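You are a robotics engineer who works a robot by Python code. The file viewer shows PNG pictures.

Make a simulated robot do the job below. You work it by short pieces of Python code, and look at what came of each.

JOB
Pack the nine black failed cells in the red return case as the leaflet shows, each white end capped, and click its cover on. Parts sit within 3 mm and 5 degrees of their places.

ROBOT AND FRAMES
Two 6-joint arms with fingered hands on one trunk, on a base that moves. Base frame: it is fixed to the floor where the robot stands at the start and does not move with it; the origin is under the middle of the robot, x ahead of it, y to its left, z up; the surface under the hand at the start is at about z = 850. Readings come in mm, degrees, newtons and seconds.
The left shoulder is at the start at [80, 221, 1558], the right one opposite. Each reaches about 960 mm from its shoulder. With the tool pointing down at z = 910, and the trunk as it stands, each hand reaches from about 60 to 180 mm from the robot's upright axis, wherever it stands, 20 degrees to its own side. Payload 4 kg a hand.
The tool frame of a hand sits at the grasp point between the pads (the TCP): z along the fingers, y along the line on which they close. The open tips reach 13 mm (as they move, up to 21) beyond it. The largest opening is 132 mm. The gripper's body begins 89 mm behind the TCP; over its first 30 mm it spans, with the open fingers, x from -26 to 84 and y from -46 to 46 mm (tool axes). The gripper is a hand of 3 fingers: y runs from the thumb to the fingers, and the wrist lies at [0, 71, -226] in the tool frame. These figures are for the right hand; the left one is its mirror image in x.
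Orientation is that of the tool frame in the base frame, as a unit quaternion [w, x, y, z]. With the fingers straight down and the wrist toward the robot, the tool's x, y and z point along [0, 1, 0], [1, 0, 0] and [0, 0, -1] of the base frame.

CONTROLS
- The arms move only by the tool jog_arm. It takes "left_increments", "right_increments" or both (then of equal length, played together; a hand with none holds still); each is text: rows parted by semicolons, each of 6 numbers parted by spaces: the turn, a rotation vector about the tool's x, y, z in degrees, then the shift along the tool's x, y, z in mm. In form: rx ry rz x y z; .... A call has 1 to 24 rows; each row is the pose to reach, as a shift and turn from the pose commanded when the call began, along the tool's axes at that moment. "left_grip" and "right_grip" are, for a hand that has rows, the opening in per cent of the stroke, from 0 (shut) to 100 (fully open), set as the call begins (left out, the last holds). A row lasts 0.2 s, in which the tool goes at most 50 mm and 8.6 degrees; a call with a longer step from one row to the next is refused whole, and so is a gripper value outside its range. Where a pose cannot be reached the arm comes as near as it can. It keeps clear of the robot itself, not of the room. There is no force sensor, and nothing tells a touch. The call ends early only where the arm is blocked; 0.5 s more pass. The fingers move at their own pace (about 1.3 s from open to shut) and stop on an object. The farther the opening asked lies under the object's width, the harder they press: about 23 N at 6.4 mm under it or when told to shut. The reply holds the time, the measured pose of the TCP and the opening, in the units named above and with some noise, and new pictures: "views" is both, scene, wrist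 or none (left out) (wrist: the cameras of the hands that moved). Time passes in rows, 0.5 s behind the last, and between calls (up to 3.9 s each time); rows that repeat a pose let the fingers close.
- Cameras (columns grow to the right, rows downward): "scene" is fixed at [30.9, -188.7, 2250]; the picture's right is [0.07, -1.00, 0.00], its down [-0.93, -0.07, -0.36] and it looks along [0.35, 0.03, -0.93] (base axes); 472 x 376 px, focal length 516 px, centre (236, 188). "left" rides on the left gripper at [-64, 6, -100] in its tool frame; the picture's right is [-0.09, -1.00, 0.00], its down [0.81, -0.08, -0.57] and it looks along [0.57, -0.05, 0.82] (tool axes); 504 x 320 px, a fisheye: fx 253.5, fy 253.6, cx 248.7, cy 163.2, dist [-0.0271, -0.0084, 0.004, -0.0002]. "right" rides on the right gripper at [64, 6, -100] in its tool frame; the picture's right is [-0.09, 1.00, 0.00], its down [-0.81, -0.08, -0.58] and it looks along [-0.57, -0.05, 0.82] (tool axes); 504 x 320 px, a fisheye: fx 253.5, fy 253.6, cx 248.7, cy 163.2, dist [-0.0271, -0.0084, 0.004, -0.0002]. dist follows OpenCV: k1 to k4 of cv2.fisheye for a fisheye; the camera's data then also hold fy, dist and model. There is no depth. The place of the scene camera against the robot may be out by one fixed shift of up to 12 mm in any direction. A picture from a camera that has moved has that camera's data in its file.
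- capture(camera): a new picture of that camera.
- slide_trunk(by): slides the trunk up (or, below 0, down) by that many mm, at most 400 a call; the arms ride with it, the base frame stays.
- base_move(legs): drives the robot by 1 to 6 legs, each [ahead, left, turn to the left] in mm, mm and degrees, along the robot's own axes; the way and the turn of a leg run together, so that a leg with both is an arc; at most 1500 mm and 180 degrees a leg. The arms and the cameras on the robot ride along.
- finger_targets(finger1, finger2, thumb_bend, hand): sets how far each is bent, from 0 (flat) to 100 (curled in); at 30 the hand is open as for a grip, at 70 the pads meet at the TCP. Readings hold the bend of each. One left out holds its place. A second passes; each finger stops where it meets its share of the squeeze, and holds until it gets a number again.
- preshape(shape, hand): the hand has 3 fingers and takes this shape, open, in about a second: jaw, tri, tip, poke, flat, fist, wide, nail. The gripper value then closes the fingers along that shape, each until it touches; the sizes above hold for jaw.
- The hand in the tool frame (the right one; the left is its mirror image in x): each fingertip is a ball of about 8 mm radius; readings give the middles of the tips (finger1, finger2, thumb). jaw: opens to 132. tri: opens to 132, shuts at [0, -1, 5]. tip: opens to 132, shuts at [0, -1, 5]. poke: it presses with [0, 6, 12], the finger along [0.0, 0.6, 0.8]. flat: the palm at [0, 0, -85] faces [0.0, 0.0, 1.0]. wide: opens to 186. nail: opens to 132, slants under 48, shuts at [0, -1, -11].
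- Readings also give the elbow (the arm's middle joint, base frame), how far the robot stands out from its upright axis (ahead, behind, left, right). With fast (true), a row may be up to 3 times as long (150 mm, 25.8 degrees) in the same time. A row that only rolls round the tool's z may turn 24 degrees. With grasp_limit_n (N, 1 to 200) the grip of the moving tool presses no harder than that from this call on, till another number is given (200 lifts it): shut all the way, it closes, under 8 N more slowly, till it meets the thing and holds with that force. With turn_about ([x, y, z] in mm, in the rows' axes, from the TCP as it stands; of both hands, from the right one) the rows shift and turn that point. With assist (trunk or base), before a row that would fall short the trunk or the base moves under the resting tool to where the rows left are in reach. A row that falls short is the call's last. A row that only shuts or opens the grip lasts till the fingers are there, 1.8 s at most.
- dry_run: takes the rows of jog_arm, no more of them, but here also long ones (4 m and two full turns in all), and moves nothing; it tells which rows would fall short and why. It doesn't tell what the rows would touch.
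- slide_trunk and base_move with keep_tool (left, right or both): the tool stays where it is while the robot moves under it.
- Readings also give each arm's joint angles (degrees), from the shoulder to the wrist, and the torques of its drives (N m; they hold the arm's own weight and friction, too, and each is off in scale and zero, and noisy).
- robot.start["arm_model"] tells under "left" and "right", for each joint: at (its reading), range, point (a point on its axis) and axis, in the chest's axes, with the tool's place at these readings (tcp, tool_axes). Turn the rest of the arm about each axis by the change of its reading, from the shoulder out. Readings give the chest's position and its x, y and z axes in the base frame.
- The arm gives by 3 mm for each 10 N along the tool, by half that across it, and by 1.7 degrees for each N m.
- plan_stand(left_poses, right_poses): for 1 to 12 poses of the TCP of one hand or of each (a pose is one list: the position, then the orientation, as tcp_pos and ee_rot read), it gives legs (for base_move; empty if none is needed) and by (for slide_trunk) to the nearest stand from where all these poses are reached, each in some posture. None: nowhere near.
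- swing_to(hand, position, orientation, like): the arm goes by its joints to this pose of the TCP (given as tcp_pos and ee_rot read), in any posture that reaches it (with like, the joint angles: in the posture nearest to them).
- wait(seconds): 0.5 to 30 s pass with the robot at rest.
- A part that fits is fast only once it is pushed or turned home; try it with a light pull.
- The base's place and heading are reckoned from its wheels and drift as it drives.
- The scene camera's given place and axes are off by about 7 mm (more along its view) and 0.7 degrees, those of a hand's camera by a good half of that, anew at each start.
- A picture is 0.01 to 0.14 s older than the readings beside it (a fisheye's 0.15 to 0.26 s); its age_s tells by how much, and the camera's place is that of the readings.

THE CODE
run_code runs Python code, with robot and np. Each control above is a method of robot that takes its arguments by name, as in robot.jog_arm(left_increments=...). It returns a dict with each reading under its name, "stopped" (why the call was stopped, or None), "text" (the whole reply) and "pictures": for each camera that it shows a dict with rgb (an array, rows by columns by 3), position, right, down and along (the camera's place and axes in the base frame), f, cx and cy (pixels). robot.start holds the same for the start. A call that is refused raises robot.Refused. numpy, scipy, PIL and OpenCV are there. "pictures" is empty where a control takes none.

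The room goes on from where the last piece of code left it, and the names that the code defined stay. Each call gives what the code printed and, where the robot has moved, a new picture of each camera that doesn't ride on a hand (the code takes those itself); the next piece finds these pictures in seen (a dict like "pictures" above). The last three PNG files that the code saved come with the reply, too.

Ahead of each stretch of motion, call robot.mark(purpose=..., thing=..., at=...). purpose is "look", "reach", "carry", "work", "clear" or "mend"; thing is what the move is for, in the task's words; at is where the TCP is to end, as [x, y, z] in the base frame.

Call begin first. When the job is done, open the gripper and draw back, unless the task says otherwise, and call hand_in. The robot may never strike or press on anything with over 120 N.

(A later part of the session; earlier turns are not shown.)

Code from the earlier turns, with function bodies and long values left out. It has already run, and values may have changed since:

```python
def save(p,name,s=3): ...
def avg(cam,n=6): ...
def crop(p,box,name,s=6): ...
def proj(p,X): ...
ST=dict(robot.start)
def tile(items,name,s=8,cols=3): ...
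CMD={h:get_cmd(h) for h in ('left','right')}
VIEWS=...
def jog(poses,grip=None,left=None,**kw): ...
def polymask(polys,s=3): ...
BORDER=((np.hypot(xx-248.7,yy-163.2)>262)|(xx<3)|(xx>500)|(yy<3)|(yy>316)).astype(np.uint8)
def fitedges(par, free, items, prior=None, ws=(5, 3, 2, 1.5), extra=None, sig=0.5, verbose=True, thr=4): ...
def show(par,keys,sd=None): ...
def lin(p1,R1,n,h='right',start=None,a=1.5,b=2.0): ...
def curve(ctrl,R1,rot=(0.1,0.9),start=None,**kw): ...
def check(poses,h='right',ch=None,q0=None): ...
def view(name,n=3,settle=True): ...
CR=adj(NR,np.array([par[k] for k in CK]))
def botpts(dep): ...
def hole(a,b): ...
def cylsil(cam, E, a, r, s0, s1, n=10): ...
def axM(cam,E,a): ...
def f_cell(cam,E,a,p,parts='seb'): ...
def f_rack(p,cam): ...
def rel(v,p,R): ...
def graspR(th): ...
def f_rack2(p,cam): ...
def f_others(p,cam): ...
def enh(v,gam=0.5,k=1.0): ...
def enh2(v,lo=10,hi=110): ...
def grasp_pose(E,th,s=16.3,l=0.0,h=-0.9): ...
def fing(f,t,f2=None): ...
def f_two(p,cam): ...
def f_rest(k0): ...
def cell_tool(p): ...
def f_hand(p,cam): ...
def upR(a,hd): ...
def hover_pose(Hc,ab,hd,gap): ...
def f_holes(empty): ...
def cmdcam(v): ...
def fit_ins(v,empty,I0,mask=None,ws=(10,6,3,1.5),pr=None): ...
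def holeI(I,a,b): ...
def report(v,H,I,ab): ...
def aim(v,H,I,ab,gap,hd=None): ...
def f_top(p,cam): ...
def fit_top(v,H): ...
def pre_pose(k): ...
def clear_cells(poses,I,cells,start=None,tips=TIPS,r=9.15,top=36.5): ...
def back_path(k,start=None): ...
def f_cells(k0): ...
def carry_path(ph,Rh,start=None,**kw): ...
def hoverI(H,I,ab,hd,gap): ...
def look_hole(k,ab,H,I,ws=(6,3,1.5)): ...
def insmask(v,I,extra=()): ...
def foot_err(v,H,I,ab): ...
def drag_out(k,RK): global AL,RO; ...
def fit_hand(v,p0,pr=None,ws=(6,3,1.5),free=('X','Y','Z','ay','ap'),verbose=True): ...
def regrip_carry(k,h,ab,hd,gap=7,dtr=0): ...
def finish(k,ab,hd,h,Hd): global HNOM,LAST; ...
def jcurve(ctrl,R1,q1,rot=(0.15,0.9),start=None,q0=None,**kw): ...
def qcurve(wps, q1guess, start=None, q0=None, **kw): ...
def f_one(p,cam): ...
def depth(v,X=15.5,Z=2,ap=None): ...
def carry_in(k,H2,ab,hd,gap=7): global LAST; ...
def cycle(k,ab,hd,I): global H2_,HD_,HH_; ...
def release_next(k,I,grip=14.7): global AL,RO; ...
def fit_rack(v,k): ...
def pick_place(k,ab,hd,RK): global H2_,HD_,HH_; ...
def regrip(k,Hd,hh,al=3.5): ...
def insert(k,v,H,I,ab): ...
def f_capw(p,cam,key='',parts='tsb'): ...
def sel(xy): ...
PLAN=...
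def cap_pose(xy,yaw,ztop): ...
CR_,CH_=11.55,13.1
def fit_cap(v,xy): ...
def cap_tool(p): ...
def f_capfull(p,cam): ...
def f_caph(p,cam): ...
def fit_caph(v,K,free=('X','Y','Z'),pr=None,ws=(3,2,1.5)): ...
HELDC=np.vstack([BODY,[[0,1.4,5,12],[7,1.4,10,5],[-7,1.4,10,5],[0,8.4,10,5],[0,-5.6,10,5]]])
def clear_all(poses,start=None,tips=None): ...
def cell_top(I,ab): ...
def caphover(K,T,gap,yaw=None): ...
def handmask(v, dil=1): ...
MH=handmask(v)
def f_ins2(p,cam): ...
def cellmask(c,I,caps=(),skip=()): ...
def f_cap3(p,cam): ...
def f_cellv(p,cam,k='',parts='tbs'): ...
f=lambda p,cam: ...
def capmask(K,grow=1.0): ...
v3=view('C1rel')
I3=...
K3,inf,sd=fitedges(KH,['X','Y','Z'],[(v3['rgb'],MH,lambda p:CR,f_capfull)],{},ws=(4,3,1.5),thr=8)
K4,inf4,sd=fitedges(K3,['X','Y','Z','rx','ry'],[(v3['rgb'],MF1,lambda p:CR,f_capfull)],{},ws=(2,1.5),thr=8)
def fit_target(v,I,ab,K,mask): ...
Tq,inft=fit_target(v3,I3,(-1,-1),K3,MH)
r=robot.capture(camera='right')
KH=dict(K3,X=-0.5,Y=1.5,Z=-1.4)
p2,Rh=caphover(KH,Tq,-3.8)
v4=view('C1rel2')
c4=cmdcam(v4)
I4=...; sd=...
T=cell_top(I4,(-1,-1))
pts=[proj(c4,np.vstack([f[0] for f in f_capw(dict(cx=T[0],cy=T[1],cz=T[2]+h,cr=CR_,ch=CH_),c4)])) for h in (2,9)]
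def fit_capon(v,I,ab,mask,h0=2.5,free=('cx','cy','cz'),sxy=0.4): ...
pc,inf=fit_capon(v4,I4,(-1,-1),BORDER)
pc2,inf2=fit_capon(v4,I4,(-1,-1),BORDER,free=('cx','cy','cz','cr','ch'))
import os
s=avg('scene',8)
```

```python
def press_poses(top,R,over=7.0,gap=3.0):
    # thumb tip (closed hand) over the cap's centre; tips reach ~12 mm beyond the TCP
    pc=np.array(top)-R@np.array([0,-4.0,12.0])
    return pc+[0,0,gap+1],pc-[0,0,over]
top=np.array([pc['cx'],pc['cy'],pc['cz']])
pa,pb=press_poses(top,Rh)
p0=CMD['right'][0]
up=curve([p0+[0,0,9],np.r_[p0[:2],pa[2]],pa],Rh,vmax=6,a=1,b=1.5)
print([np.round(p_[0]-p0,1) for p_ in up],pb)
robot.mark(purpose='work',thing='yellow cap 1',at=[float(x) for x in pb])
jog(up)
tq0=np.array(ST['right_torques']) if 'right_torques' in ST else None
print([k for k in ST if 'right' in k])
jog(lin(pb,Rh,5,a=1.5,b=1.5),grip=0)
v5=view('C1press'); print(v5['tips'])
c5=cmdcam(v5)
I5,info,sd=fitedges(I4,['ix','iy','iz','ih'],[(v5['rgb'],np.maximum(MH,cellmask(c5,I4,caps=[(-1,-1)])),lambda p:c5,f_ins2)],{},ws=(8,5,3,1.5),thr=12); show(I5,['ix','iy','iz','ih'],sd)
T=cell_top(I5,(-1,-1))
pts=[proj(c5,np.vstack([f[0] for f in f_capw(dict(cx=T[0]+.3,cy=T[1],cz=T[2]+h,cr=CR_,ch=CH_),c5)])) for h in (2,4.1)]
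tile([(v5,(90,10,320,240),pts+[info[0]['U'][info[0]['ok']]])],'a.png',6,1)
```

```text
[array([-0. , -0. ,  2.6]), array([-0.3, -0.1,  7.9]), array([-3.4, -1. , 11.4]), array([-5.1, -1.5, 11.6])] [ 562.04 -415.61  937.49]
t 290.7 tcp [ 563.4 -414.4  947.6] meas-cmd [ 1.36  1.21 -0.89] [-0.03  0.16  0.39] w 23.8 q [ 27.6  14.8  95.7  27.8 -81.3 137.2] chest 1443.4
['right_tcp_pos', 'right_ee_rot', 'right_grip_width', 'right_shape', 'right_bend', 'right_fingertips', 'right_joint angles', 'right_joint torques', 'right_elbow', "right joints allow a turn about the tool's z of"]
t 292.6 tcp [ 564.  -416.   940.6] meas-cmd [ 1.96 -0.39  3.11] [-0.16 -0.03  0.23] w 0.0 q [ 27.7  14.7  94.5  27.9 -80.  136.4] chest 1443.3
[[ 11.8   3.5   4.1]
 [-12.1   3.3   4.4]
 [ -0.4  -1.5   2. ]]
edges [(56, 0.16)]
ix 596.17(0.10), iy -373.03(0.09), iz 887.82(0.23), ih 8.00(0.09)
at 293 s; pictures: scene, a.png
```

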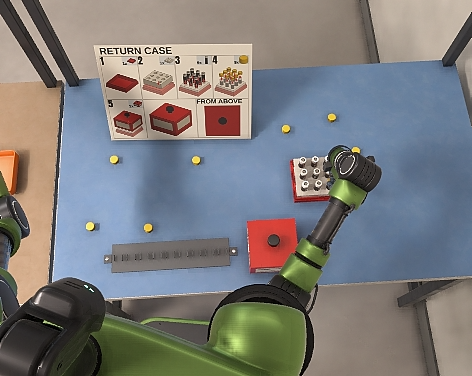

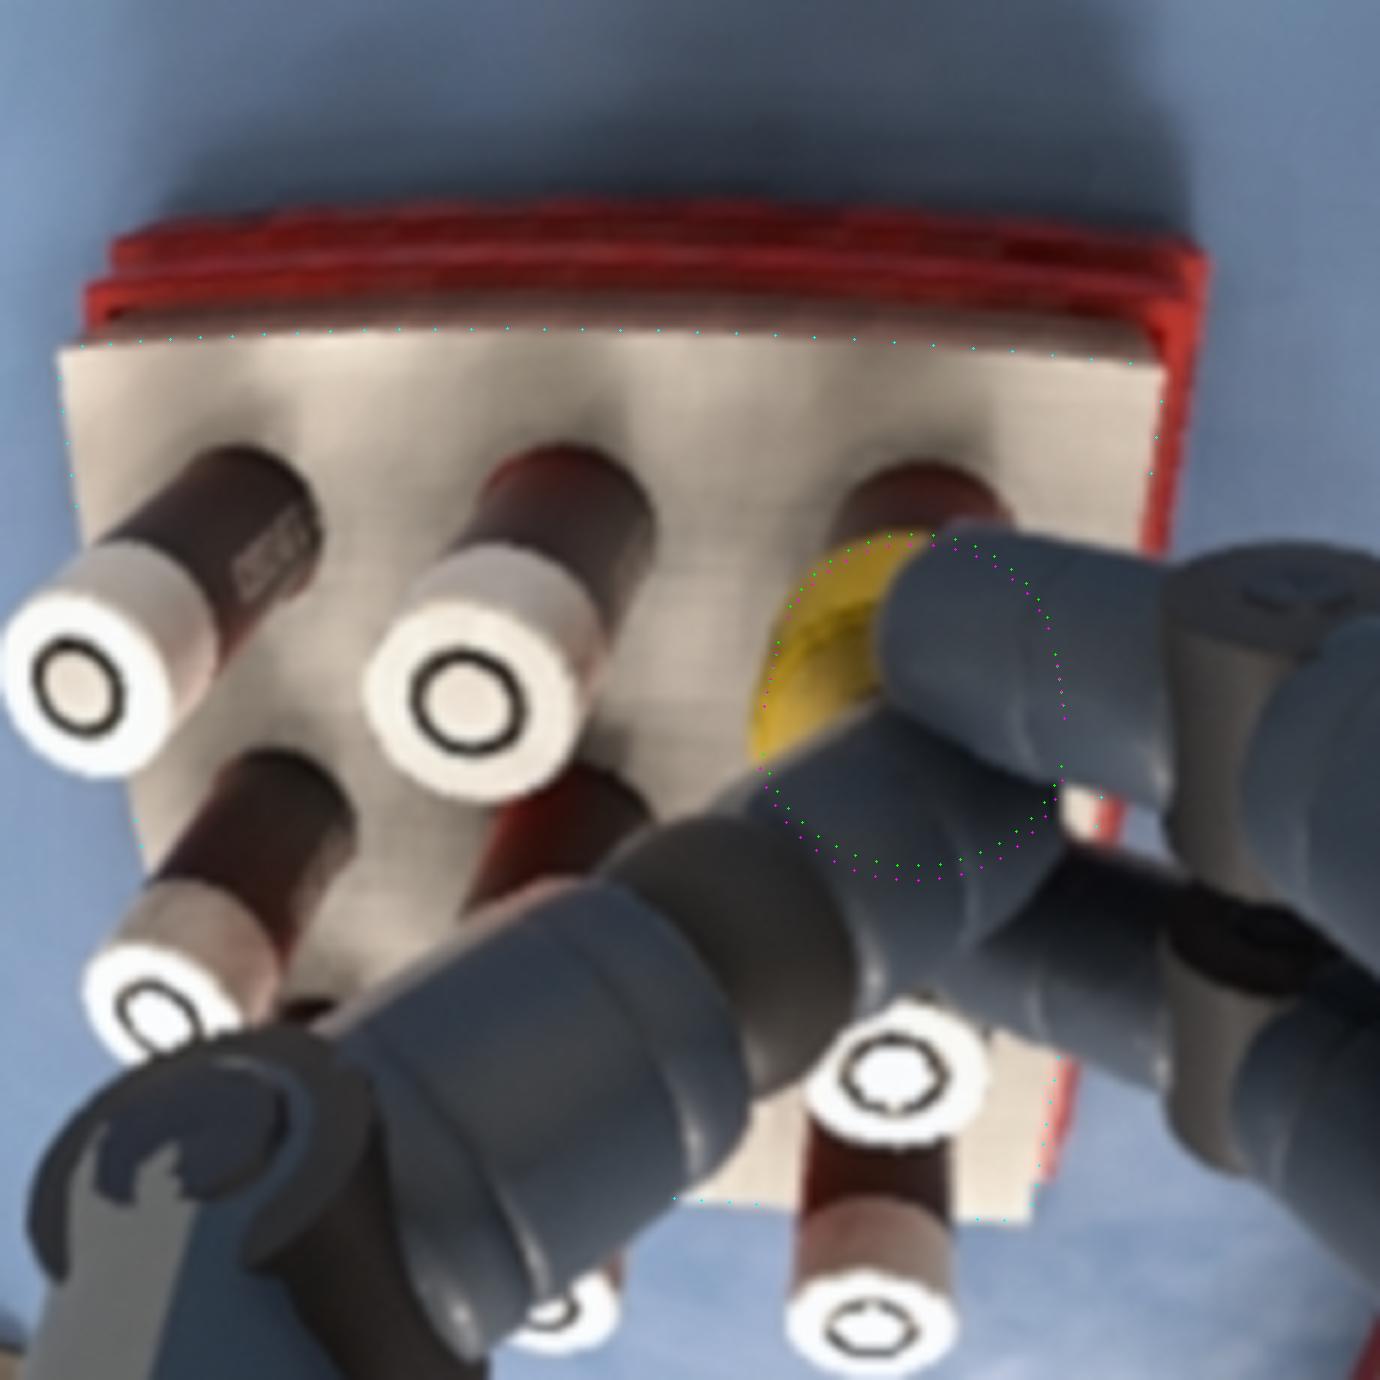

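```python
MP=np.maximum(BORDER,polymask([[((x/6+90)*3,(y/6+10)*3) for x,y in [(925,500),(862,600),(865,690),(735,780),(560,900),(560,1380),(1380,1380),(1380,500)]]]))
p5,inf=fit_capon(v5,I5,(-1,-1),MP,h0=2,sxy=0.7)
tile([(v5,(195,75,290,170),[inf[0]['U'],inf[0]['E'][inf[0]['ok']]])],'a.png',12,1)
print(ST['right_joint torques'])
print('TCP height over cell top', CMD['right'][0][2]-cell_top(I5,(-1,-1))[2])
```

```text
(-1, -1) cap offset [ 1.07 -0.21  3.11] sd [0.11 0.67 1.57] n 13 med 0.21 r 11.55 h 13.10
[-1.4, 13.92, -2.26, 3.84, 0.41, 0.05, -0.11]
TCP height over cell top 12.973297522196958
at 293 s; pictures: a.png
```

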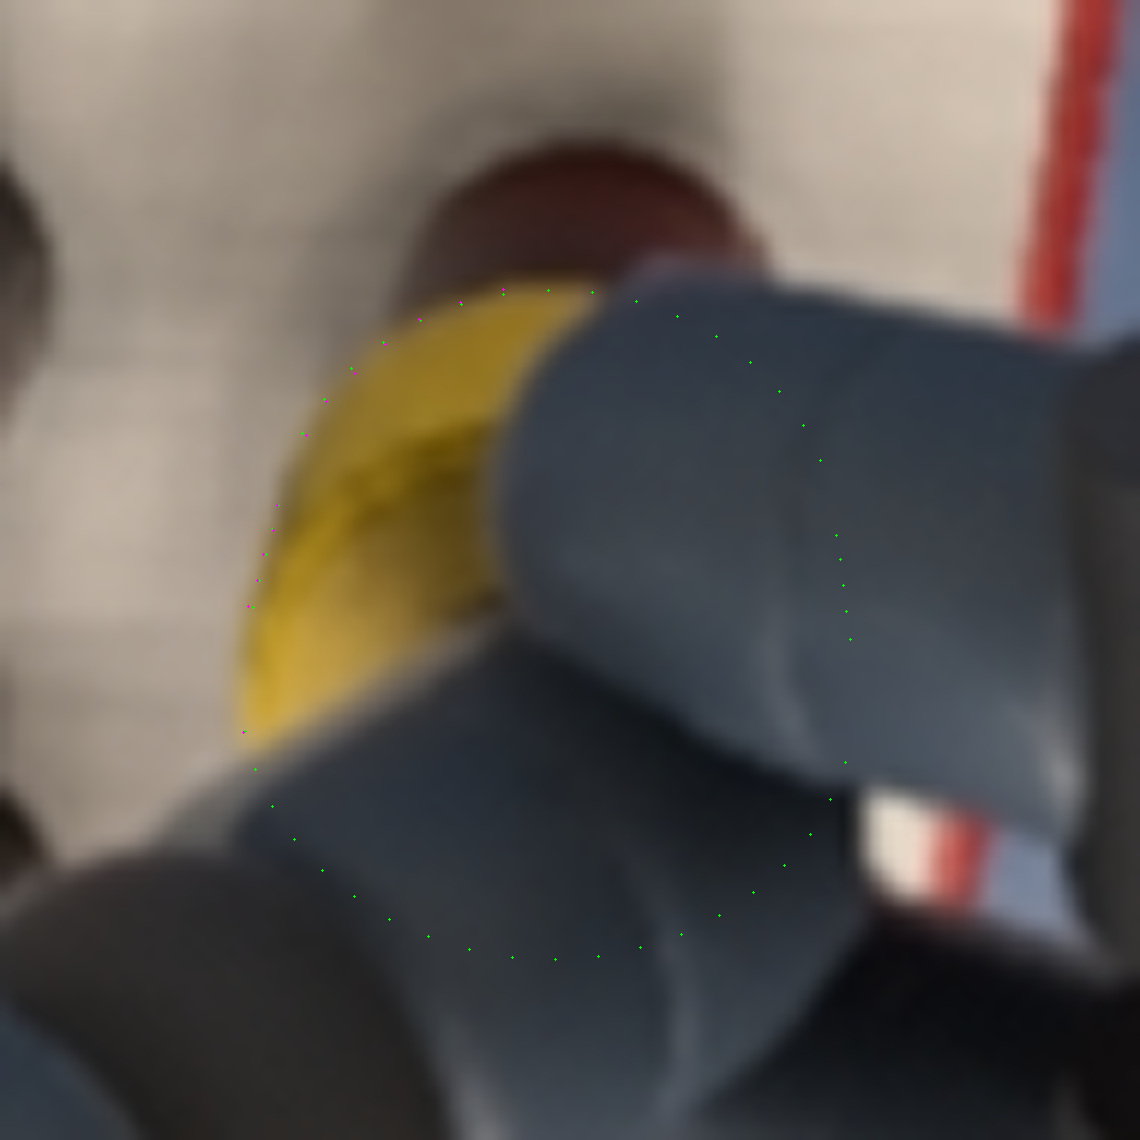

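```python
p0,Rh=CMD['right']
jog(lin(p0-[0,0,4],Rh,2,a=1,b=1))
v6=view('C1press2'); print(v6['tips'],ST['right_joint torques'])
c6=cmdcam(v6)
I6,info,sd=fitedges(dict(I5,iz=I5['iz']-3.5),['ix','iy','iz','ih'],[(v6['rgb'],np.maximum(MH,cellmask(c6,dict(I5,iz=I5['iz']-3.5),caps=[(-1,-1)])),lambda p:c6,f_ins2)],{},ws=(8,5,3,1.5),thr=12); show(I6,['ix','iy','iz','ih'],sd)
print('TCP height over cell top', CMD['right'][0][2]-cell_top(I6,(-1,-1))[2])
p6,inf=fit_capon(v6,I6,(-1,-1),MP,h0=2,sxy=0.7)
tile([(v5,(195,75,290,170),None),(v6,(195,75,290,170),[inf[0]['U']])],'a.png',8,2)
```

```text
t 293.7 tcp [ 564.2 -416.1  940.3] meas-cmd [ 2.16 -0.49  6.81] [-0.23 -0.12  0.23] w 0.0 q [ 27.7  14.7  94.3  27.9 -79.9 136.3] chest 1444.3
[[ 11.8   3.5   4.1]
 [-12.1   3.3   4.4]
 [ -0.4  -1.5   2. ]] [-2.08, 10.86, -2.26, 1.51, 0.17, -0.04, -0.22]
edges [(56, 0.15)]
ix 595.92(0.11), iy -372.99(0.09), iz 884.07(0.24), ih 8.04(0.09)
TCP height over cell top 12.715328275868615
(-1, -1) cap offset [ 1.32 -0.16  2.91] sd [0.1  0.67 1.55] n 13 med 0.22 r 11.55 h 13.10
at 294 s; pictures: scene, a.png
```

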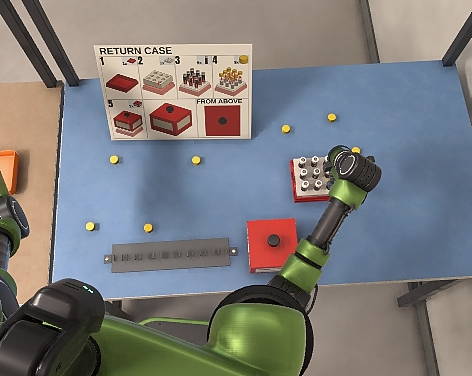

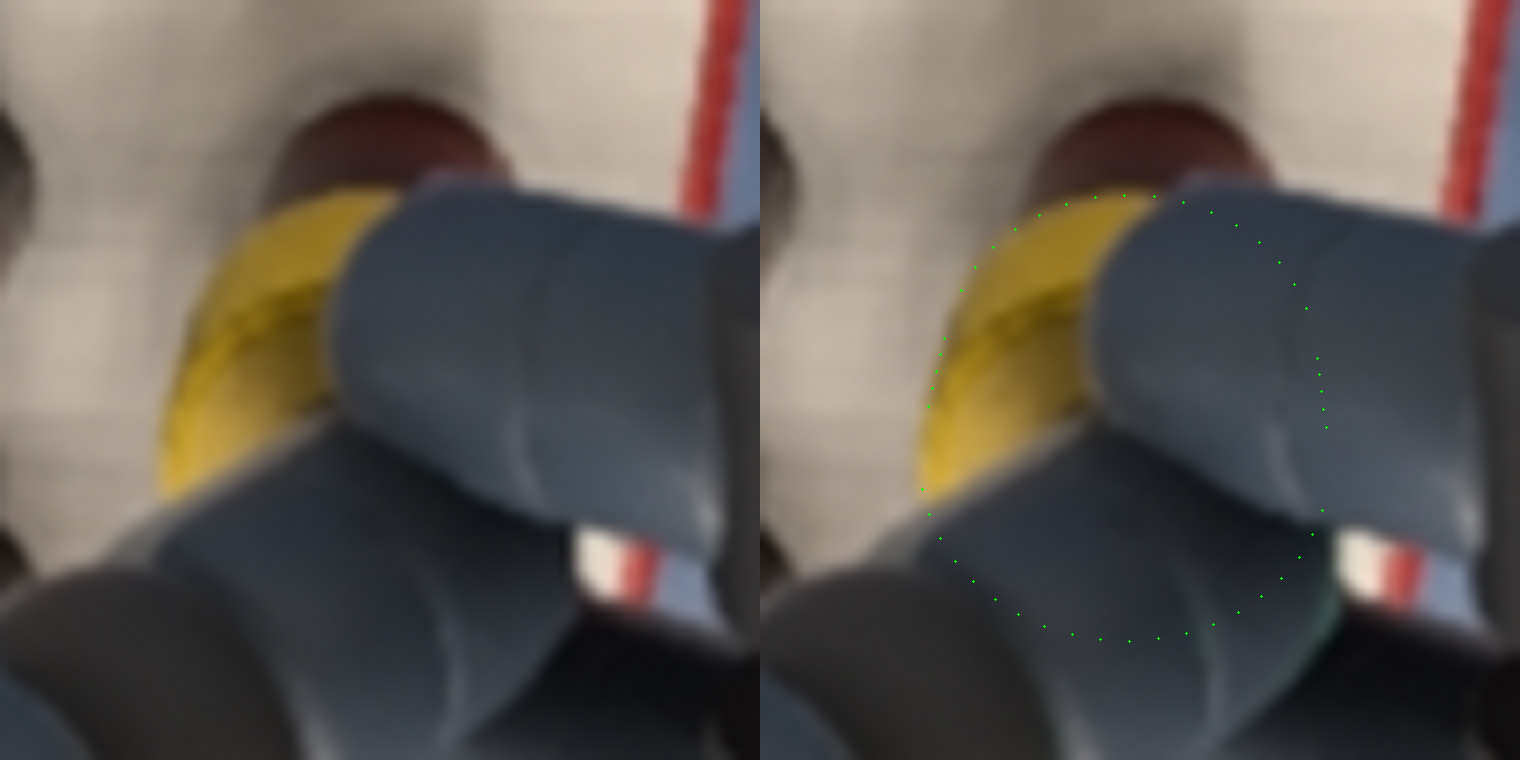

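```python
CAPPED=[(-1,-1)]; CAPTOP=4.0
p0,Rh=CMD['right']
xy,yaw,hole=PLAN[1]
pg,Rg=cap_pose(xy,yaw,866.5); pp_=pg+[0,0,26]
p1=p0+[0,0,20]
path=curve([p1+[-10,0,22],np.r_[pp_[:2]+[30,0],975],pp_+[0,0,45],pp_],Rg,start=(p1,Rh),vmax=38)
print(check(path)[0][:,2:].round(1).T, clear_all(path,start=(p1,Rh)).round(1))
robot.mark(purpose='clear',thing='yellow cap 1',at=[float(x) for x in p1])
jog(lin(p1,Rh,2,a=1,b=1))
robot.mark(purpose='reach',thing='yellow cap 2',at=[float(x) for x in pg])
jog(path,grip=21)
v=view('C2')
pc,inf=fit_cap(v,xy)
save(v,'a.png',3)
tile([(v,(205,60,305,170),[inf[0]['U']])],'b.png',7,1)
```

```text
[[959.3 965.6 965.9 960.1 946.7 921.  900.1 892.8]
 [ 32.4  29.8  27.7  26.7  27.1  29.7  32.2  33.2]
 [  0.    0.    0.    0.    0.    0.    0.    0. ]
 [117.7 102.5  86.1  74.9  62.5  54.5  52.9  51.2]
 [272.2 287.  306.1 324.4 339.9 348.1 346.3 344.7]
 [ 97.3 103.6 103.9  98.1  84.7  59.   38.1  30.8]] [10.9 16.8 26.4 51.4 74.9 92.7 99.  99. ]
t 295.1 tcp [ 562.2 -414.6  953.3] meas-cmd [ 0.16  1.01 -0.19] [0.07 0.09 0.23] w 0.0 q [ 27.7  14.9  96.5  27.8 -82.1 137.5] chest 1444.1
t 297.2 tcp [ 394.8 -394.   893.3] meas-cmd [1.97 1.87 0.5 ] [-0.09  0.07  0.3 ] w 26.9 q [ 38.7  -9.7 114.8  33.  -82.  125.1] chest 1444.2
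edges [(46, 0.17)]
cx 389.85(0.08), cy -400.34(0.16), cz 866.34(0.39)
vs expected [-1.65 -4.04] prior z 866.3
at 298 s; pictures: scene, a.png, b.png
```

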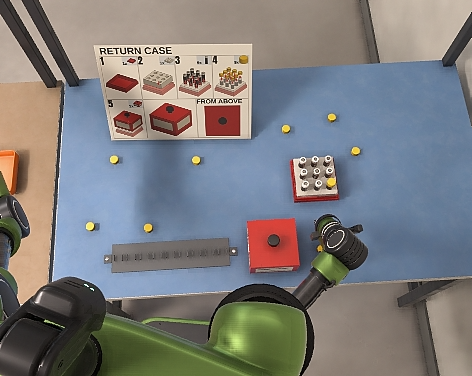

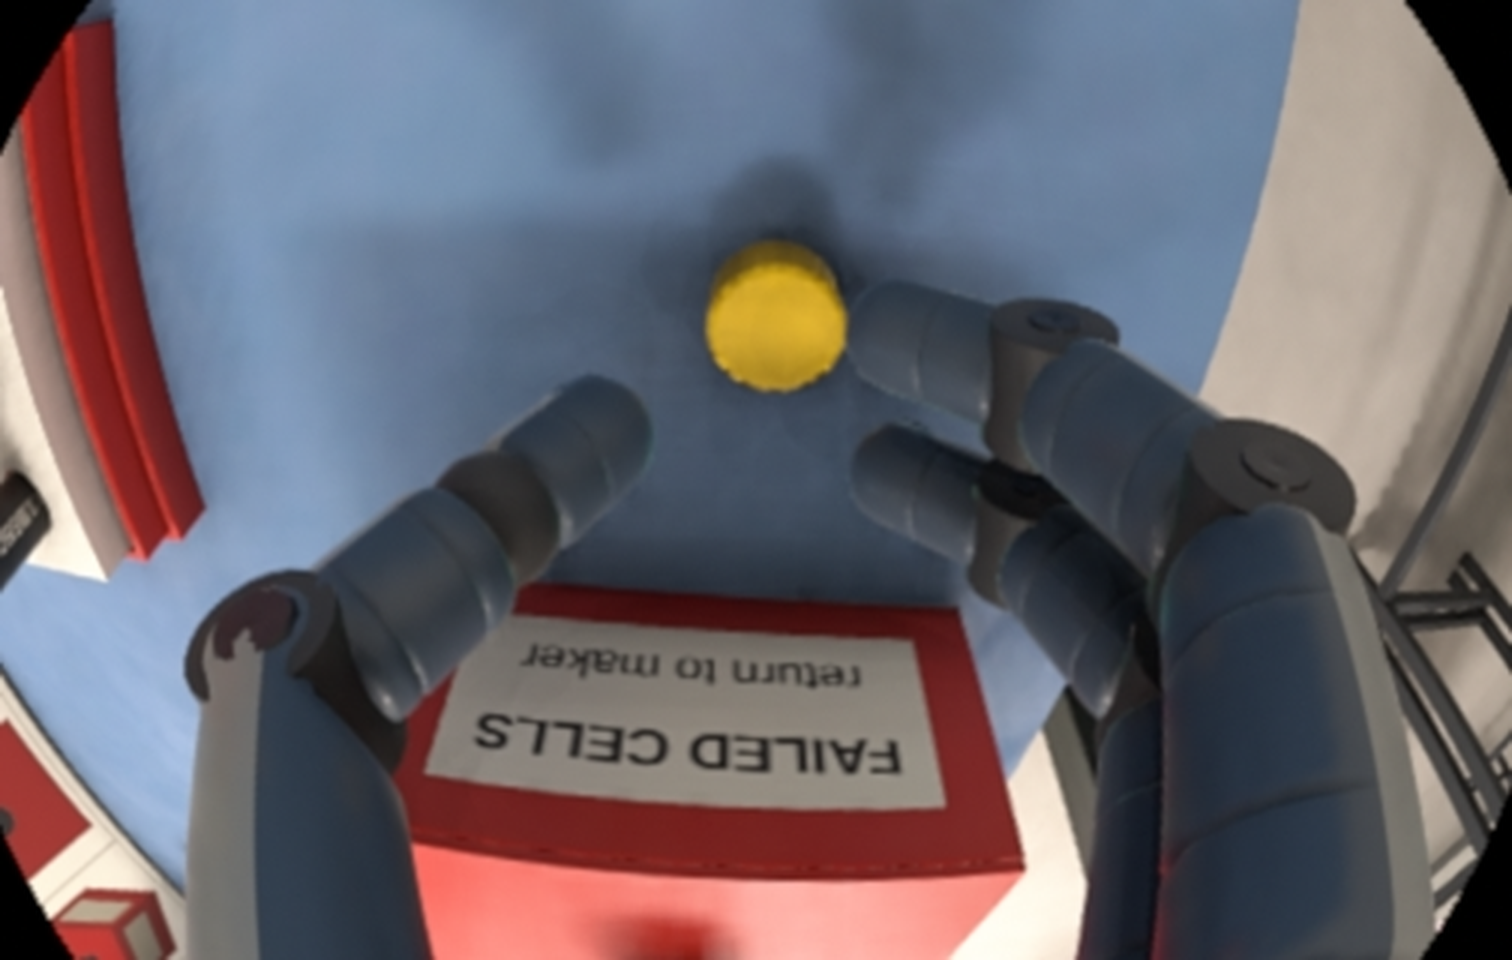

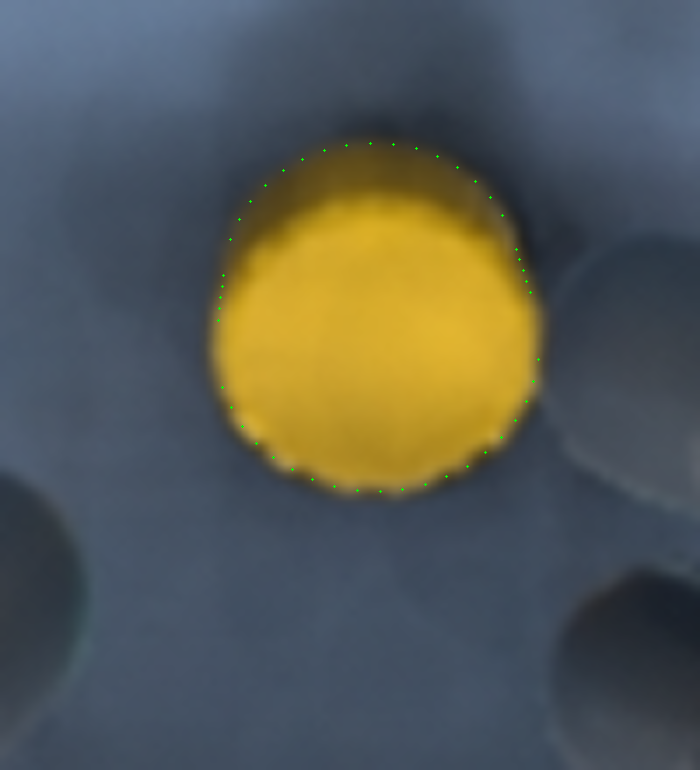

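```python
def grab_cap(pc,yaw,n):
    pg,Rg=cap_pose((pc['cx'],pc['cy']),yaw,pc['cz'])
    robot.mark(purpose='reach',thing='yellow cap %d'%n,at=[float(x) for x in pg])
    jog(curve([pg+[0,0,16],pg+[0,0,8],pg],Rg,vmax=13,a=1,b=2))
    jog([CMD['right']]*2,grip=0,grasp_limit_n=15)
    v=view('C%dh'%n,settle=False)
    print(v['tips'],v['w'])
    K,inf,sd=fitedges(dict(X=-0.3,Y=1.4,Z=-0.3,rx=0,ry=0),['X','Y','Z'],[(v['rgb'],MH,lambda p:CR,f_capfull)],{'Z':(-0.3,0.7)},ws=(4,3,1.5),thr=6); show(K,['X','Y','Z'],sd)
    tile([(v,(205,70,305,180),[inf[0]['U']])],'b.png',7,1)
    return v,K
v,K=grab_cap(pc,yaw,2)
```

```text
t 298.8 tcp [ 391.9 -399.1  867.6] meas-cmd [0.72 0.81 0.96] [-0.03  0.16  0.14] w 26.9 q [ 39.5 -10.  110.7  33.6 -78.7 122. ] chest 1444.2
t 300.3 tcp [ 391.8 -398.9  867.5] meas-cmd [0.62 1.01 0.86] [-0.03  0.16  0.14] w 16.9 q [ 39.5 -10.1 110.7  33.6 -78.7 122.1] chest 1444.2
[[ 12.7  14.9   5.8]
 [-11.7  14.2   4.8]
 [ -0.1 -16.    2.6]] 16.9
edges [(30, 0.25)]
X 0.59(0.20), Y 1.19(0.09), Z -0.95(0.35)
at 300 s; pictures: scene, b.png
```

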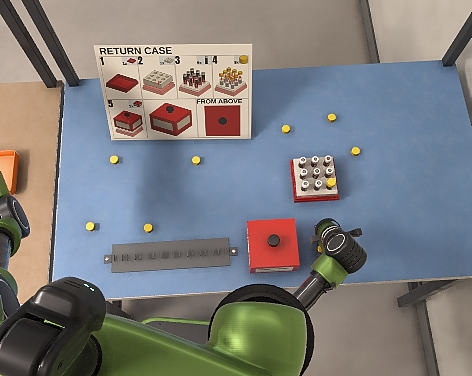

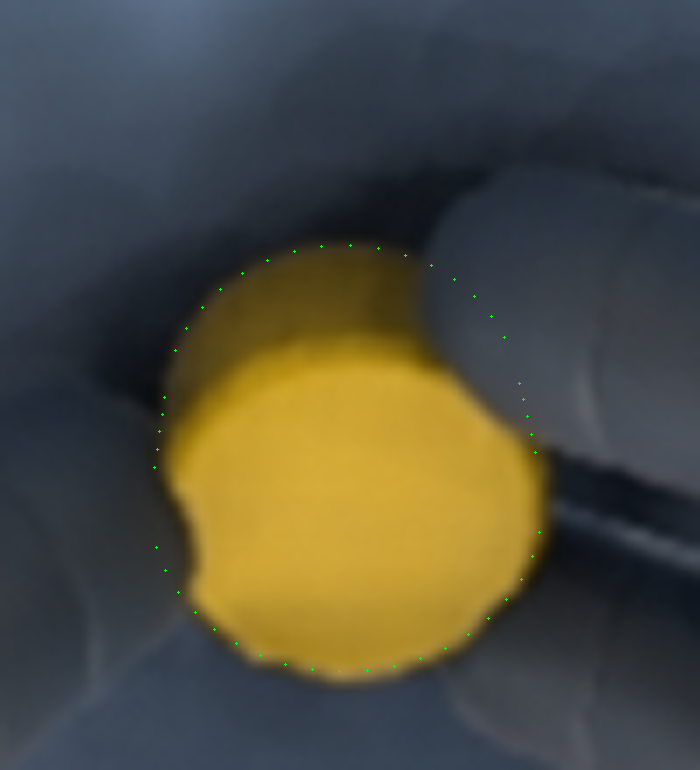

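```python
IC=dict(ix=596.0,iy=-373.7,iz=892.0,ih=8.06)
KN=dict(X=-0.4,Y=1.7,Z=-0.8,rx=0,ry=0)
def at_hover(name,hole,I0,K0):
    v=view(name); c=cmdcam(v); print(v['tips'].tolist(),v['w'])
    K,infk,sd=fitedges(K0,['X','Y','Z'],[(v['rgb'],MH,lambda p:CR,f_capfull)],{'Z':(K0['Z'],0.5)},ws=(4,3,1.5),thr=8); show(K,['X','Y','Z'],sd)
    I=I0
    for ws in [(8,5),(3,1.5)]:
        m=np.maximum(np.maximum(MH,capmask(K,1.5)),cellmask(c,I,caps=CAPPED))
        I,info,sd=fitedges(I,['ix','iy','iz','ih'],[(v['rgb'],m,lambda p:c,f_ins2)],{},ws=ws,thr=12,verbose=ws[0]<5)
    show(I,['ix','iy','iz','ih'],sd)
    Tq,inft=fit_target(v,I,hole,K,MH)
    E,a=cap_tool(K); pB=CMD['right'][0]+CMD['right'][1]@(E-CH_*a); print('cell top - cap bottom',Tq-pB)
    pts=[infk[0]['U'],info[0]['U'][info[0]['ok']],inft[0]['U'][inft[0]['ok']]]
    tile([(v,(70,0,430,240),pts)],'a.png',4,1)
    return v,K,I,Tq
p0=CMD['right'][0]
ph,Rh=caphover(KN,cell_top(IC,hole),7.0)
path=curve([p0+[0,0,50],p0+[10,0,110],ph+[-25,0,25],ph+[0,0,14],ph],Rh,vmax=36)
print(check(path)[0][:,2:].round(1).T, clear_all(path,tips=HELDC).round(1))
robot.mark(purpose='carry',thing='yellow cap 2',at=[float(x) for x in ph-[0,0,11]])
jog(path)
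v,K,I,Tq=at_hover('C2v',hole,IC,KN)
p_,inf=fit_capon(v,I,(-1,-1),MH)
p_,inf=fit_capon(v,I,(-1,-1),MH,free=('cx','cy','cz','cr'))
```

```text
[[875.2 900.6 929.8 949.1 959.7 963.9 961.8 954.1 948. ]
 [ 35.6  32.3  29.1  27.9  28.2  29.5  30.6  30.5  30.8]
 [  0.    0.    0.    0.    0.    0.    0.    0.    0. ]
 [ 54.   56.8  57.5  60.7  64.7  70.   85.2  92.6  91.9]
 [344.2 346.7 341.2 326.1 305.7 282.1 256.8 241.1 237.2]
 [ 13.2  38.6  67.9  87.1  97.7 101.9  99.8  92.1  86. ]] [99.  99.  92.4 79.3 58.4 35.  20.   9.5  3.4]
t 302.6 tcp [ 564.9 -378.1  946.4] meas-cmd [ 2.71  0.49 -1.6 ] [-0.03  0.16  0.14] w 16.9 q [ 23.4  12.8  98.4  25.6 -80.2 141. ] chest 1444.2
[[12.0, 13.8, 5.3], [-11.7, 14.2, 4.8], [-0.1, -16.0, 2.6]] 16.9
edges [(29, 0.18)]
X 0.21(0.19), Y 1.07(0.09), Z -0.83(0.30)
edges [(51, 0.07)]
ix 594.74(0.08), iy -372.93(0.06), iz 892.29(0.18), ih 8.03(0.09)
edges [(14, 0.07)]
x 558.69(0.16), y -378.57(0.10), z 928.99
cell offset from hole [-0.49 -0.62]
cell top - cap bottom [-2.54  0.55 -6.74]
(-1, -1) cap offset [-0.01  0.07  1.35] sd [0.08 0.09 0.42] n 45 med 0.25 r 11.55 h 13.10
(-1, -1) cap offset [0.01 0.05 1.51] sd [0.22 0.34 2.06 0.23] n 45 med 0.25 r 11.53 h 13.10
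at 303 s; pictures: scene, a.png
```

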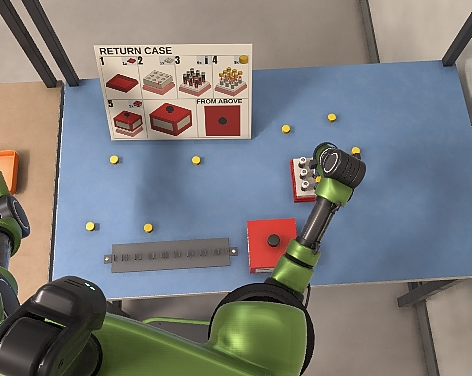

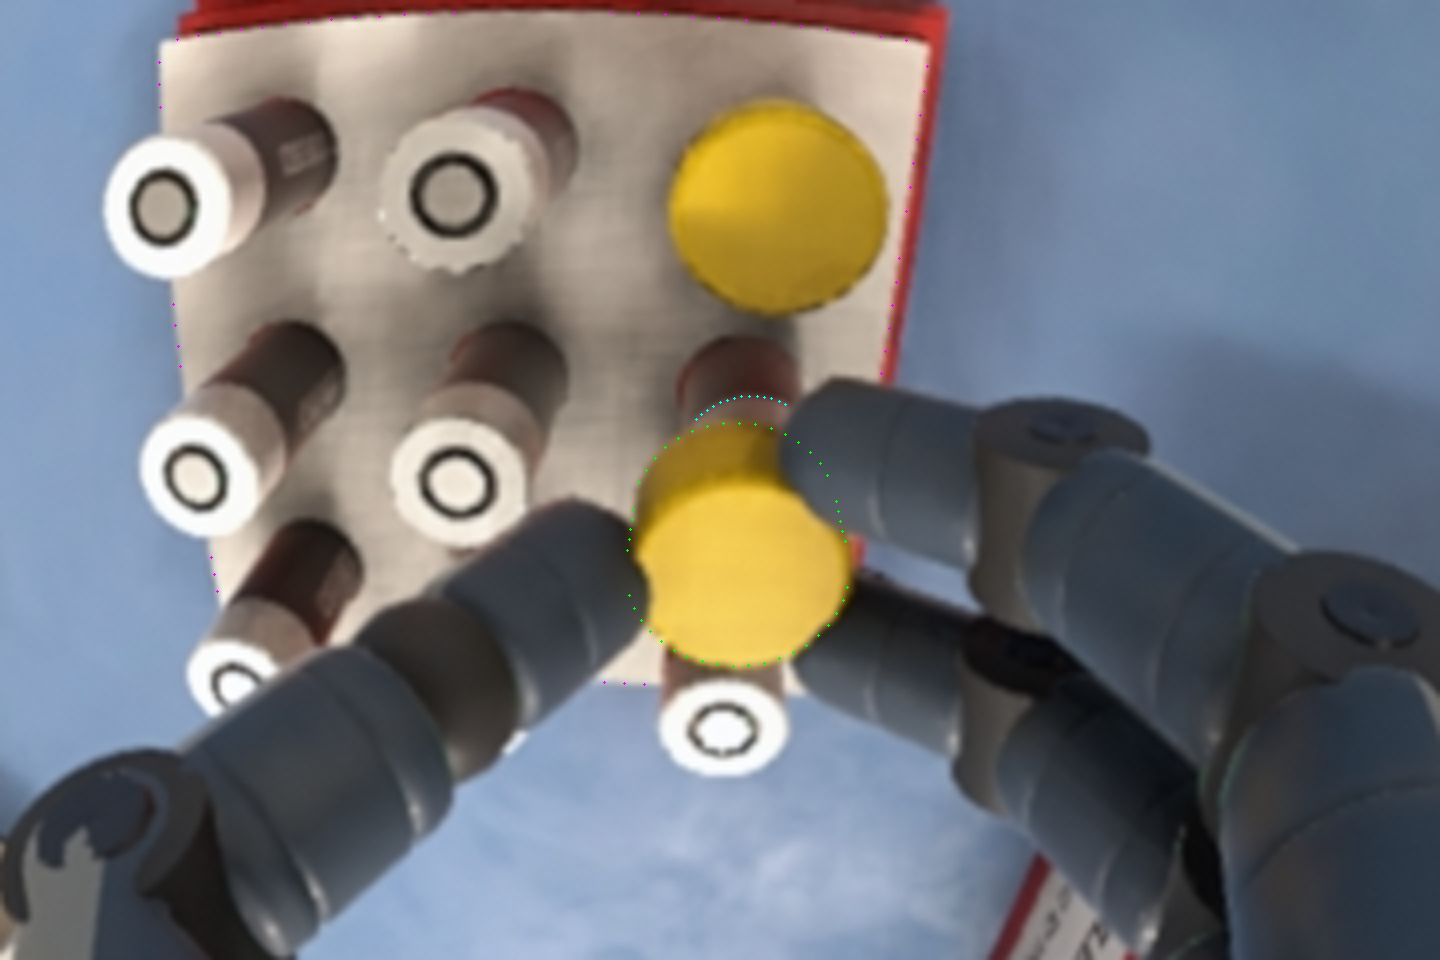

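```python
CAPTOP=1.5
p1,Rh=caphover(K,Tq+[0.5,-0.2,0],2.0)
jog(lin(p1,Rh,2,a=1,b=1))
v,K,I,Tq=at_hover('C2v2',hole,I,K)
```

```text
t 303.9 tcp [ 562.5 -379.1  942.4] meas-cmd [ 2.35 -0.86 -0.86] [-0.12  0.23  0.39] w 16.9 q [ 23.5  12.2  98.4  25.8 -79.7 140.7] chest 1444.1
[[12.0, 13.8, 5.3], [-11.7, 14.2, 4.8], [-0.1, -16.0, 2.6]] 16.9
edges [(29, 0.19)]
X 0.09(0.20), Y 1.04(0.09), Z -0.70(0.30)
edges [(44, 0.08)]
ix 595.60(0.08), iy -372.85(0.08), iz 891.85(0.17), ih 8.02(0.10)
edges [(18, 0.09)]
x 559.61(0.13), y -378.36(0.09), z 928.55
cell offset from hole [-0.43 -0.5 ]
cell top - cap bottom [ 0.42  0.3  -2.32]
at 304 s; pictures: scene, a.png
```

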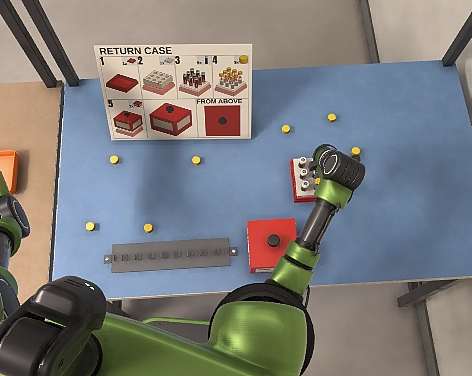

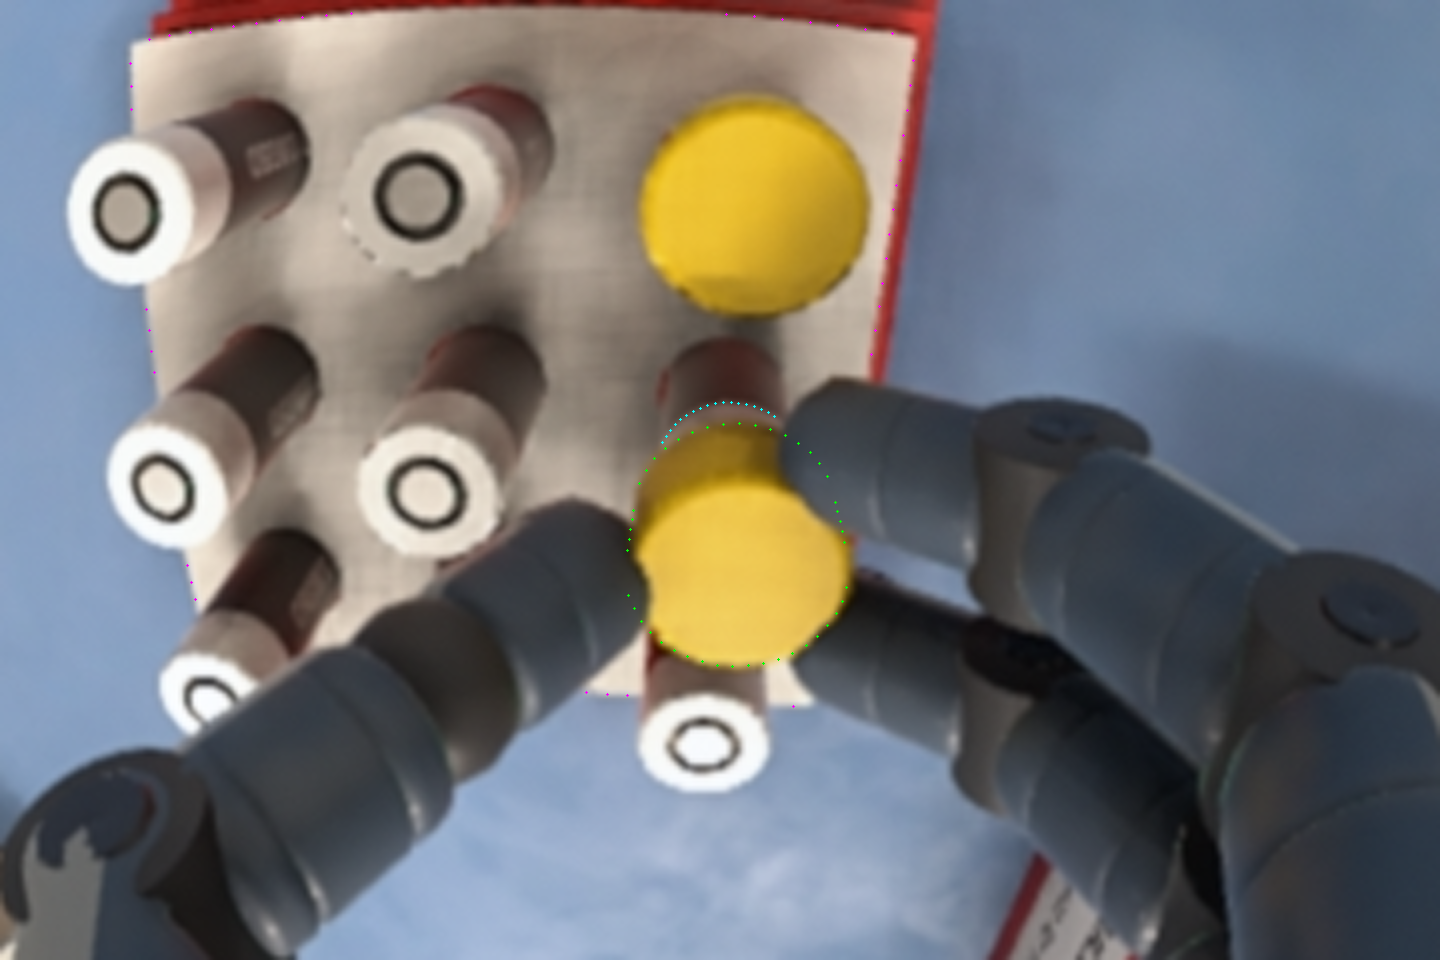

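```python
def put_cap(n,hole,K,I,Tq,eng=4.0,bias=(0,0,0),grip=18):
    p2,Rh=caphover(K,Tq+bias,-eng); p0=CMD['right'][0]
    robot.mark(purpose='carry',thing='yellow cap %d'%n,at=[float(x) for x in p2])
    gap=p0[2]-p2[2]-eng
    pm=np.r_[p2[:2],p0[2]-max(0.5*gap,gap-2.0)]
    jog([(pm,Rh)]+lin(p2,Rh,3,start=(pm,Rh),a=1,b=1.5))
    va=view('C%don'%n,settle=False)
    Ka,infk,sd=fitedges(K,['X','Y','Z'],[(va['rgb'],MH,lambda p:CR,f_capfull)],{'Z':(K['Z'],1.0)},ws=(4,3,1.5),thr=8); show(Ka,['X','Y','Z'],sd)
    d=np.array([Ka[k]-K[k] for k in 'XYZ']); print('cap moved in hand',d)
    ca=cmdcam(va); m=np.maximum(np.maximum(MH,capmask(K,1.5)),cellmask(ca,I,caps=CAPPED))
    Ia,info,sd=fitedges(I,['ix','iy','iz','ih'],[(va['rgb'],m,lambda p:ca,f_ins2)],{},ws=(5,3,1.5),thr=12); show(Ia,['ix','iy','iz','ih'],sd)
    if np.abs(d).max()>1.3 or I['iz']-Ia['iz']>1.3:
        print('NOT RELEASED'); tile([(va,(150,30,350,220),[infk[0]['U']])],'a.png',6,1); return va,Ia,None
    jog([CMD['right']],grip=grip)
    vb=view('C%drel'%n); cb=cmdcam(vb)
    Ib,info,sd=fitedges(Ia,['ix','iy','iz','ih'],[(vb['rgb'],m,lambda p:cb,f_ins2)],{},ws=(5,3,1.5),thr=12); show(Ib,['ix','iy','iz','ih'],sd)
    pcap,inf=fit_capon(vb,Ib,hole,BORDER,h0=4.0)
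    tile([(va,(170,40,320,200),[infk[0]['U']]),(vb,(170,40,320,200),[inf[0]['U']])],'a.png',5,2)
    return vb,Ib,pcap
v,I,pcap=put_cap(2,hole,K,I,Tq,bias=(0.1,-0.1,0))
```

```text
t 305.5 tcp [ 563.8 -376.8  936.7] meas-cmd [ 3.13  1.25 -0.25] [-0.03  0.16  0.23] w 16.5 q [ 23.4  11.9  97.7  25.8 -78.7 140.3] chest 1444.2
edges [(30, 0.2)]
X 0.15(0.21), Y 0.63(0.09), Z -0.93(0.34)
cap moved in hand [ 0.06 -0.41 -0.22]
edges [(40, 0.07)]
ix 595.92(0.09), iy -373.35(0.08), iz 890.45(0.17), ih 8.03(0.10)
NOT RELEASED
at 305 s; pictures: scene, a.png
```

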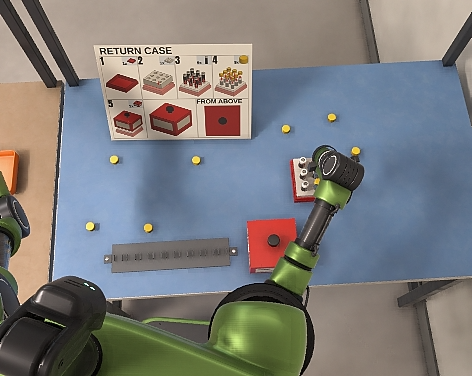

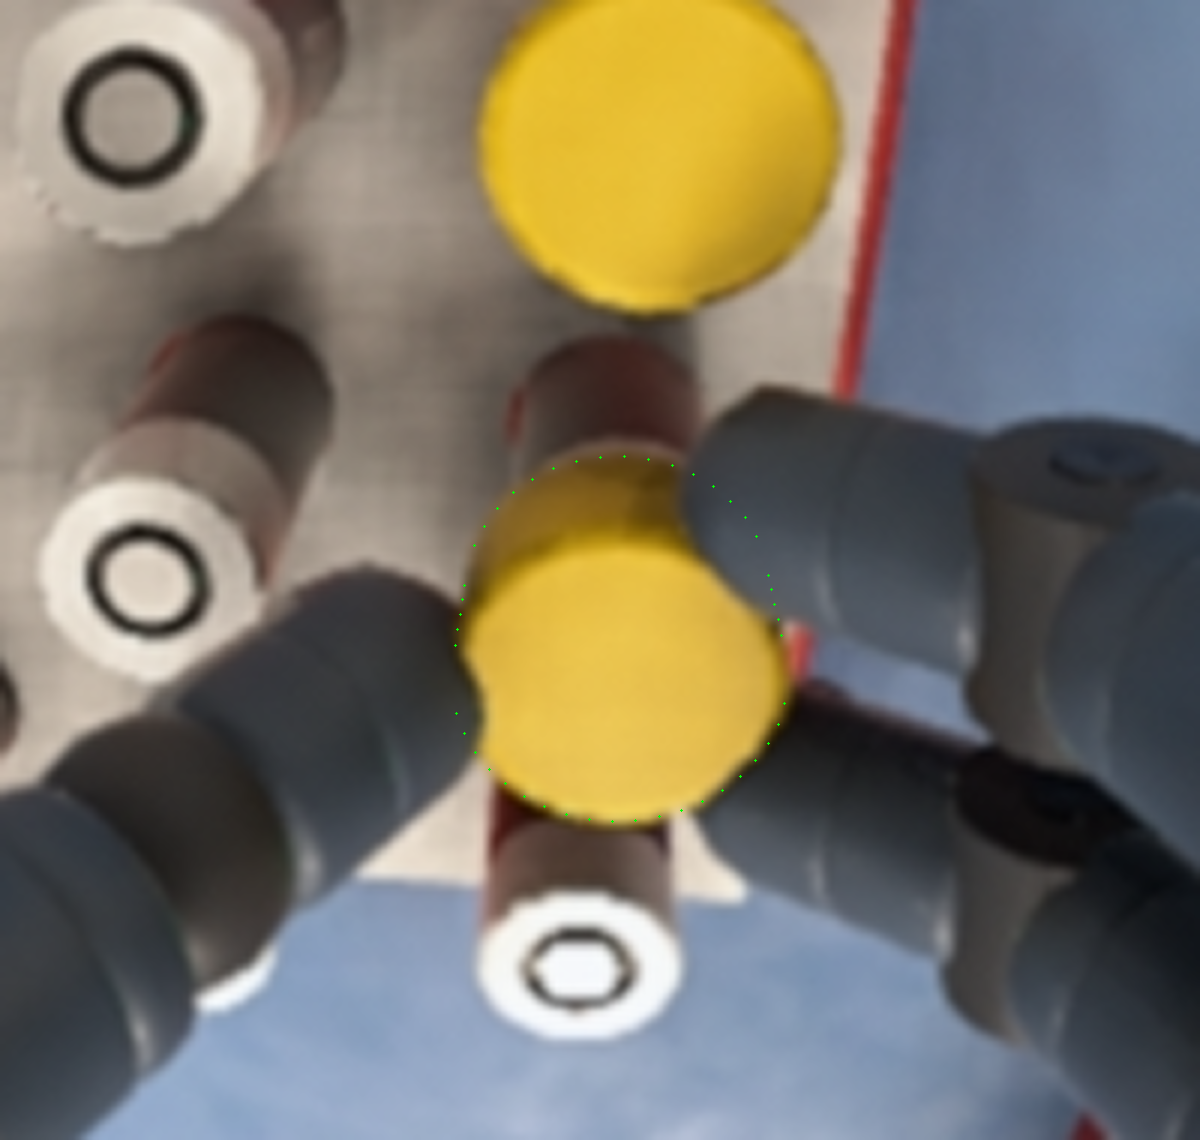

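```python
def fitI(v,I0,K=None,ws=((6,4),(3,1.5))):
    c=cmdcam(v); I=I0
    for w_ in ws:
        m=np.maximum(MH,cellmask(c,I,caps=CAPPED))
        if K is not None: m=np.maximum(m,capmask(K,1.5))
        I,info,sd=fitedges(I,['ix','iy','iz','ih'],[(v['rgb'],m,lambda p:c,f_ins2)],{},ws=w_,thr=12,verbose=False)
    show(I,['ix','iy','iz','ih'],sd); return I
va=view('C2on2')
Ka,infk,sd=fitedges(K,['X','Y','Z'],[(va['rgb'],MH,lambda p:CR,f_capfull)],{'Z':(K['Z'],1.0)},ws=(4,3,1.5),thr=8); show(Ka,['X','Y','Z'],sd)
Ia=fitI(va,I,Ka)
E,a=cap_tool(Ka); pB=CMD['right'][0]+CMD['right'][1]@(E-CH_*a); print('cell top - cap bottom',cell_top(Ia,hole)-pB)
tile([(v,(170,40,320,200),None),(va,(170,40,320,200),[infk[0]['U']])],'a.png',5,2)
```

```text
edges [(28, 0.29)]
X 0.05(0.25), Y 0.55(0.12), Z -0.76(0.40)
ix 595.88(0.08), iy -373.65(0.08), iz 891.98(0.16), ih 7.99(0.09)
cell top - cap bottom [ 0.16 -0.38  4.08]
at 306 s; pictures: scene, a.png
```

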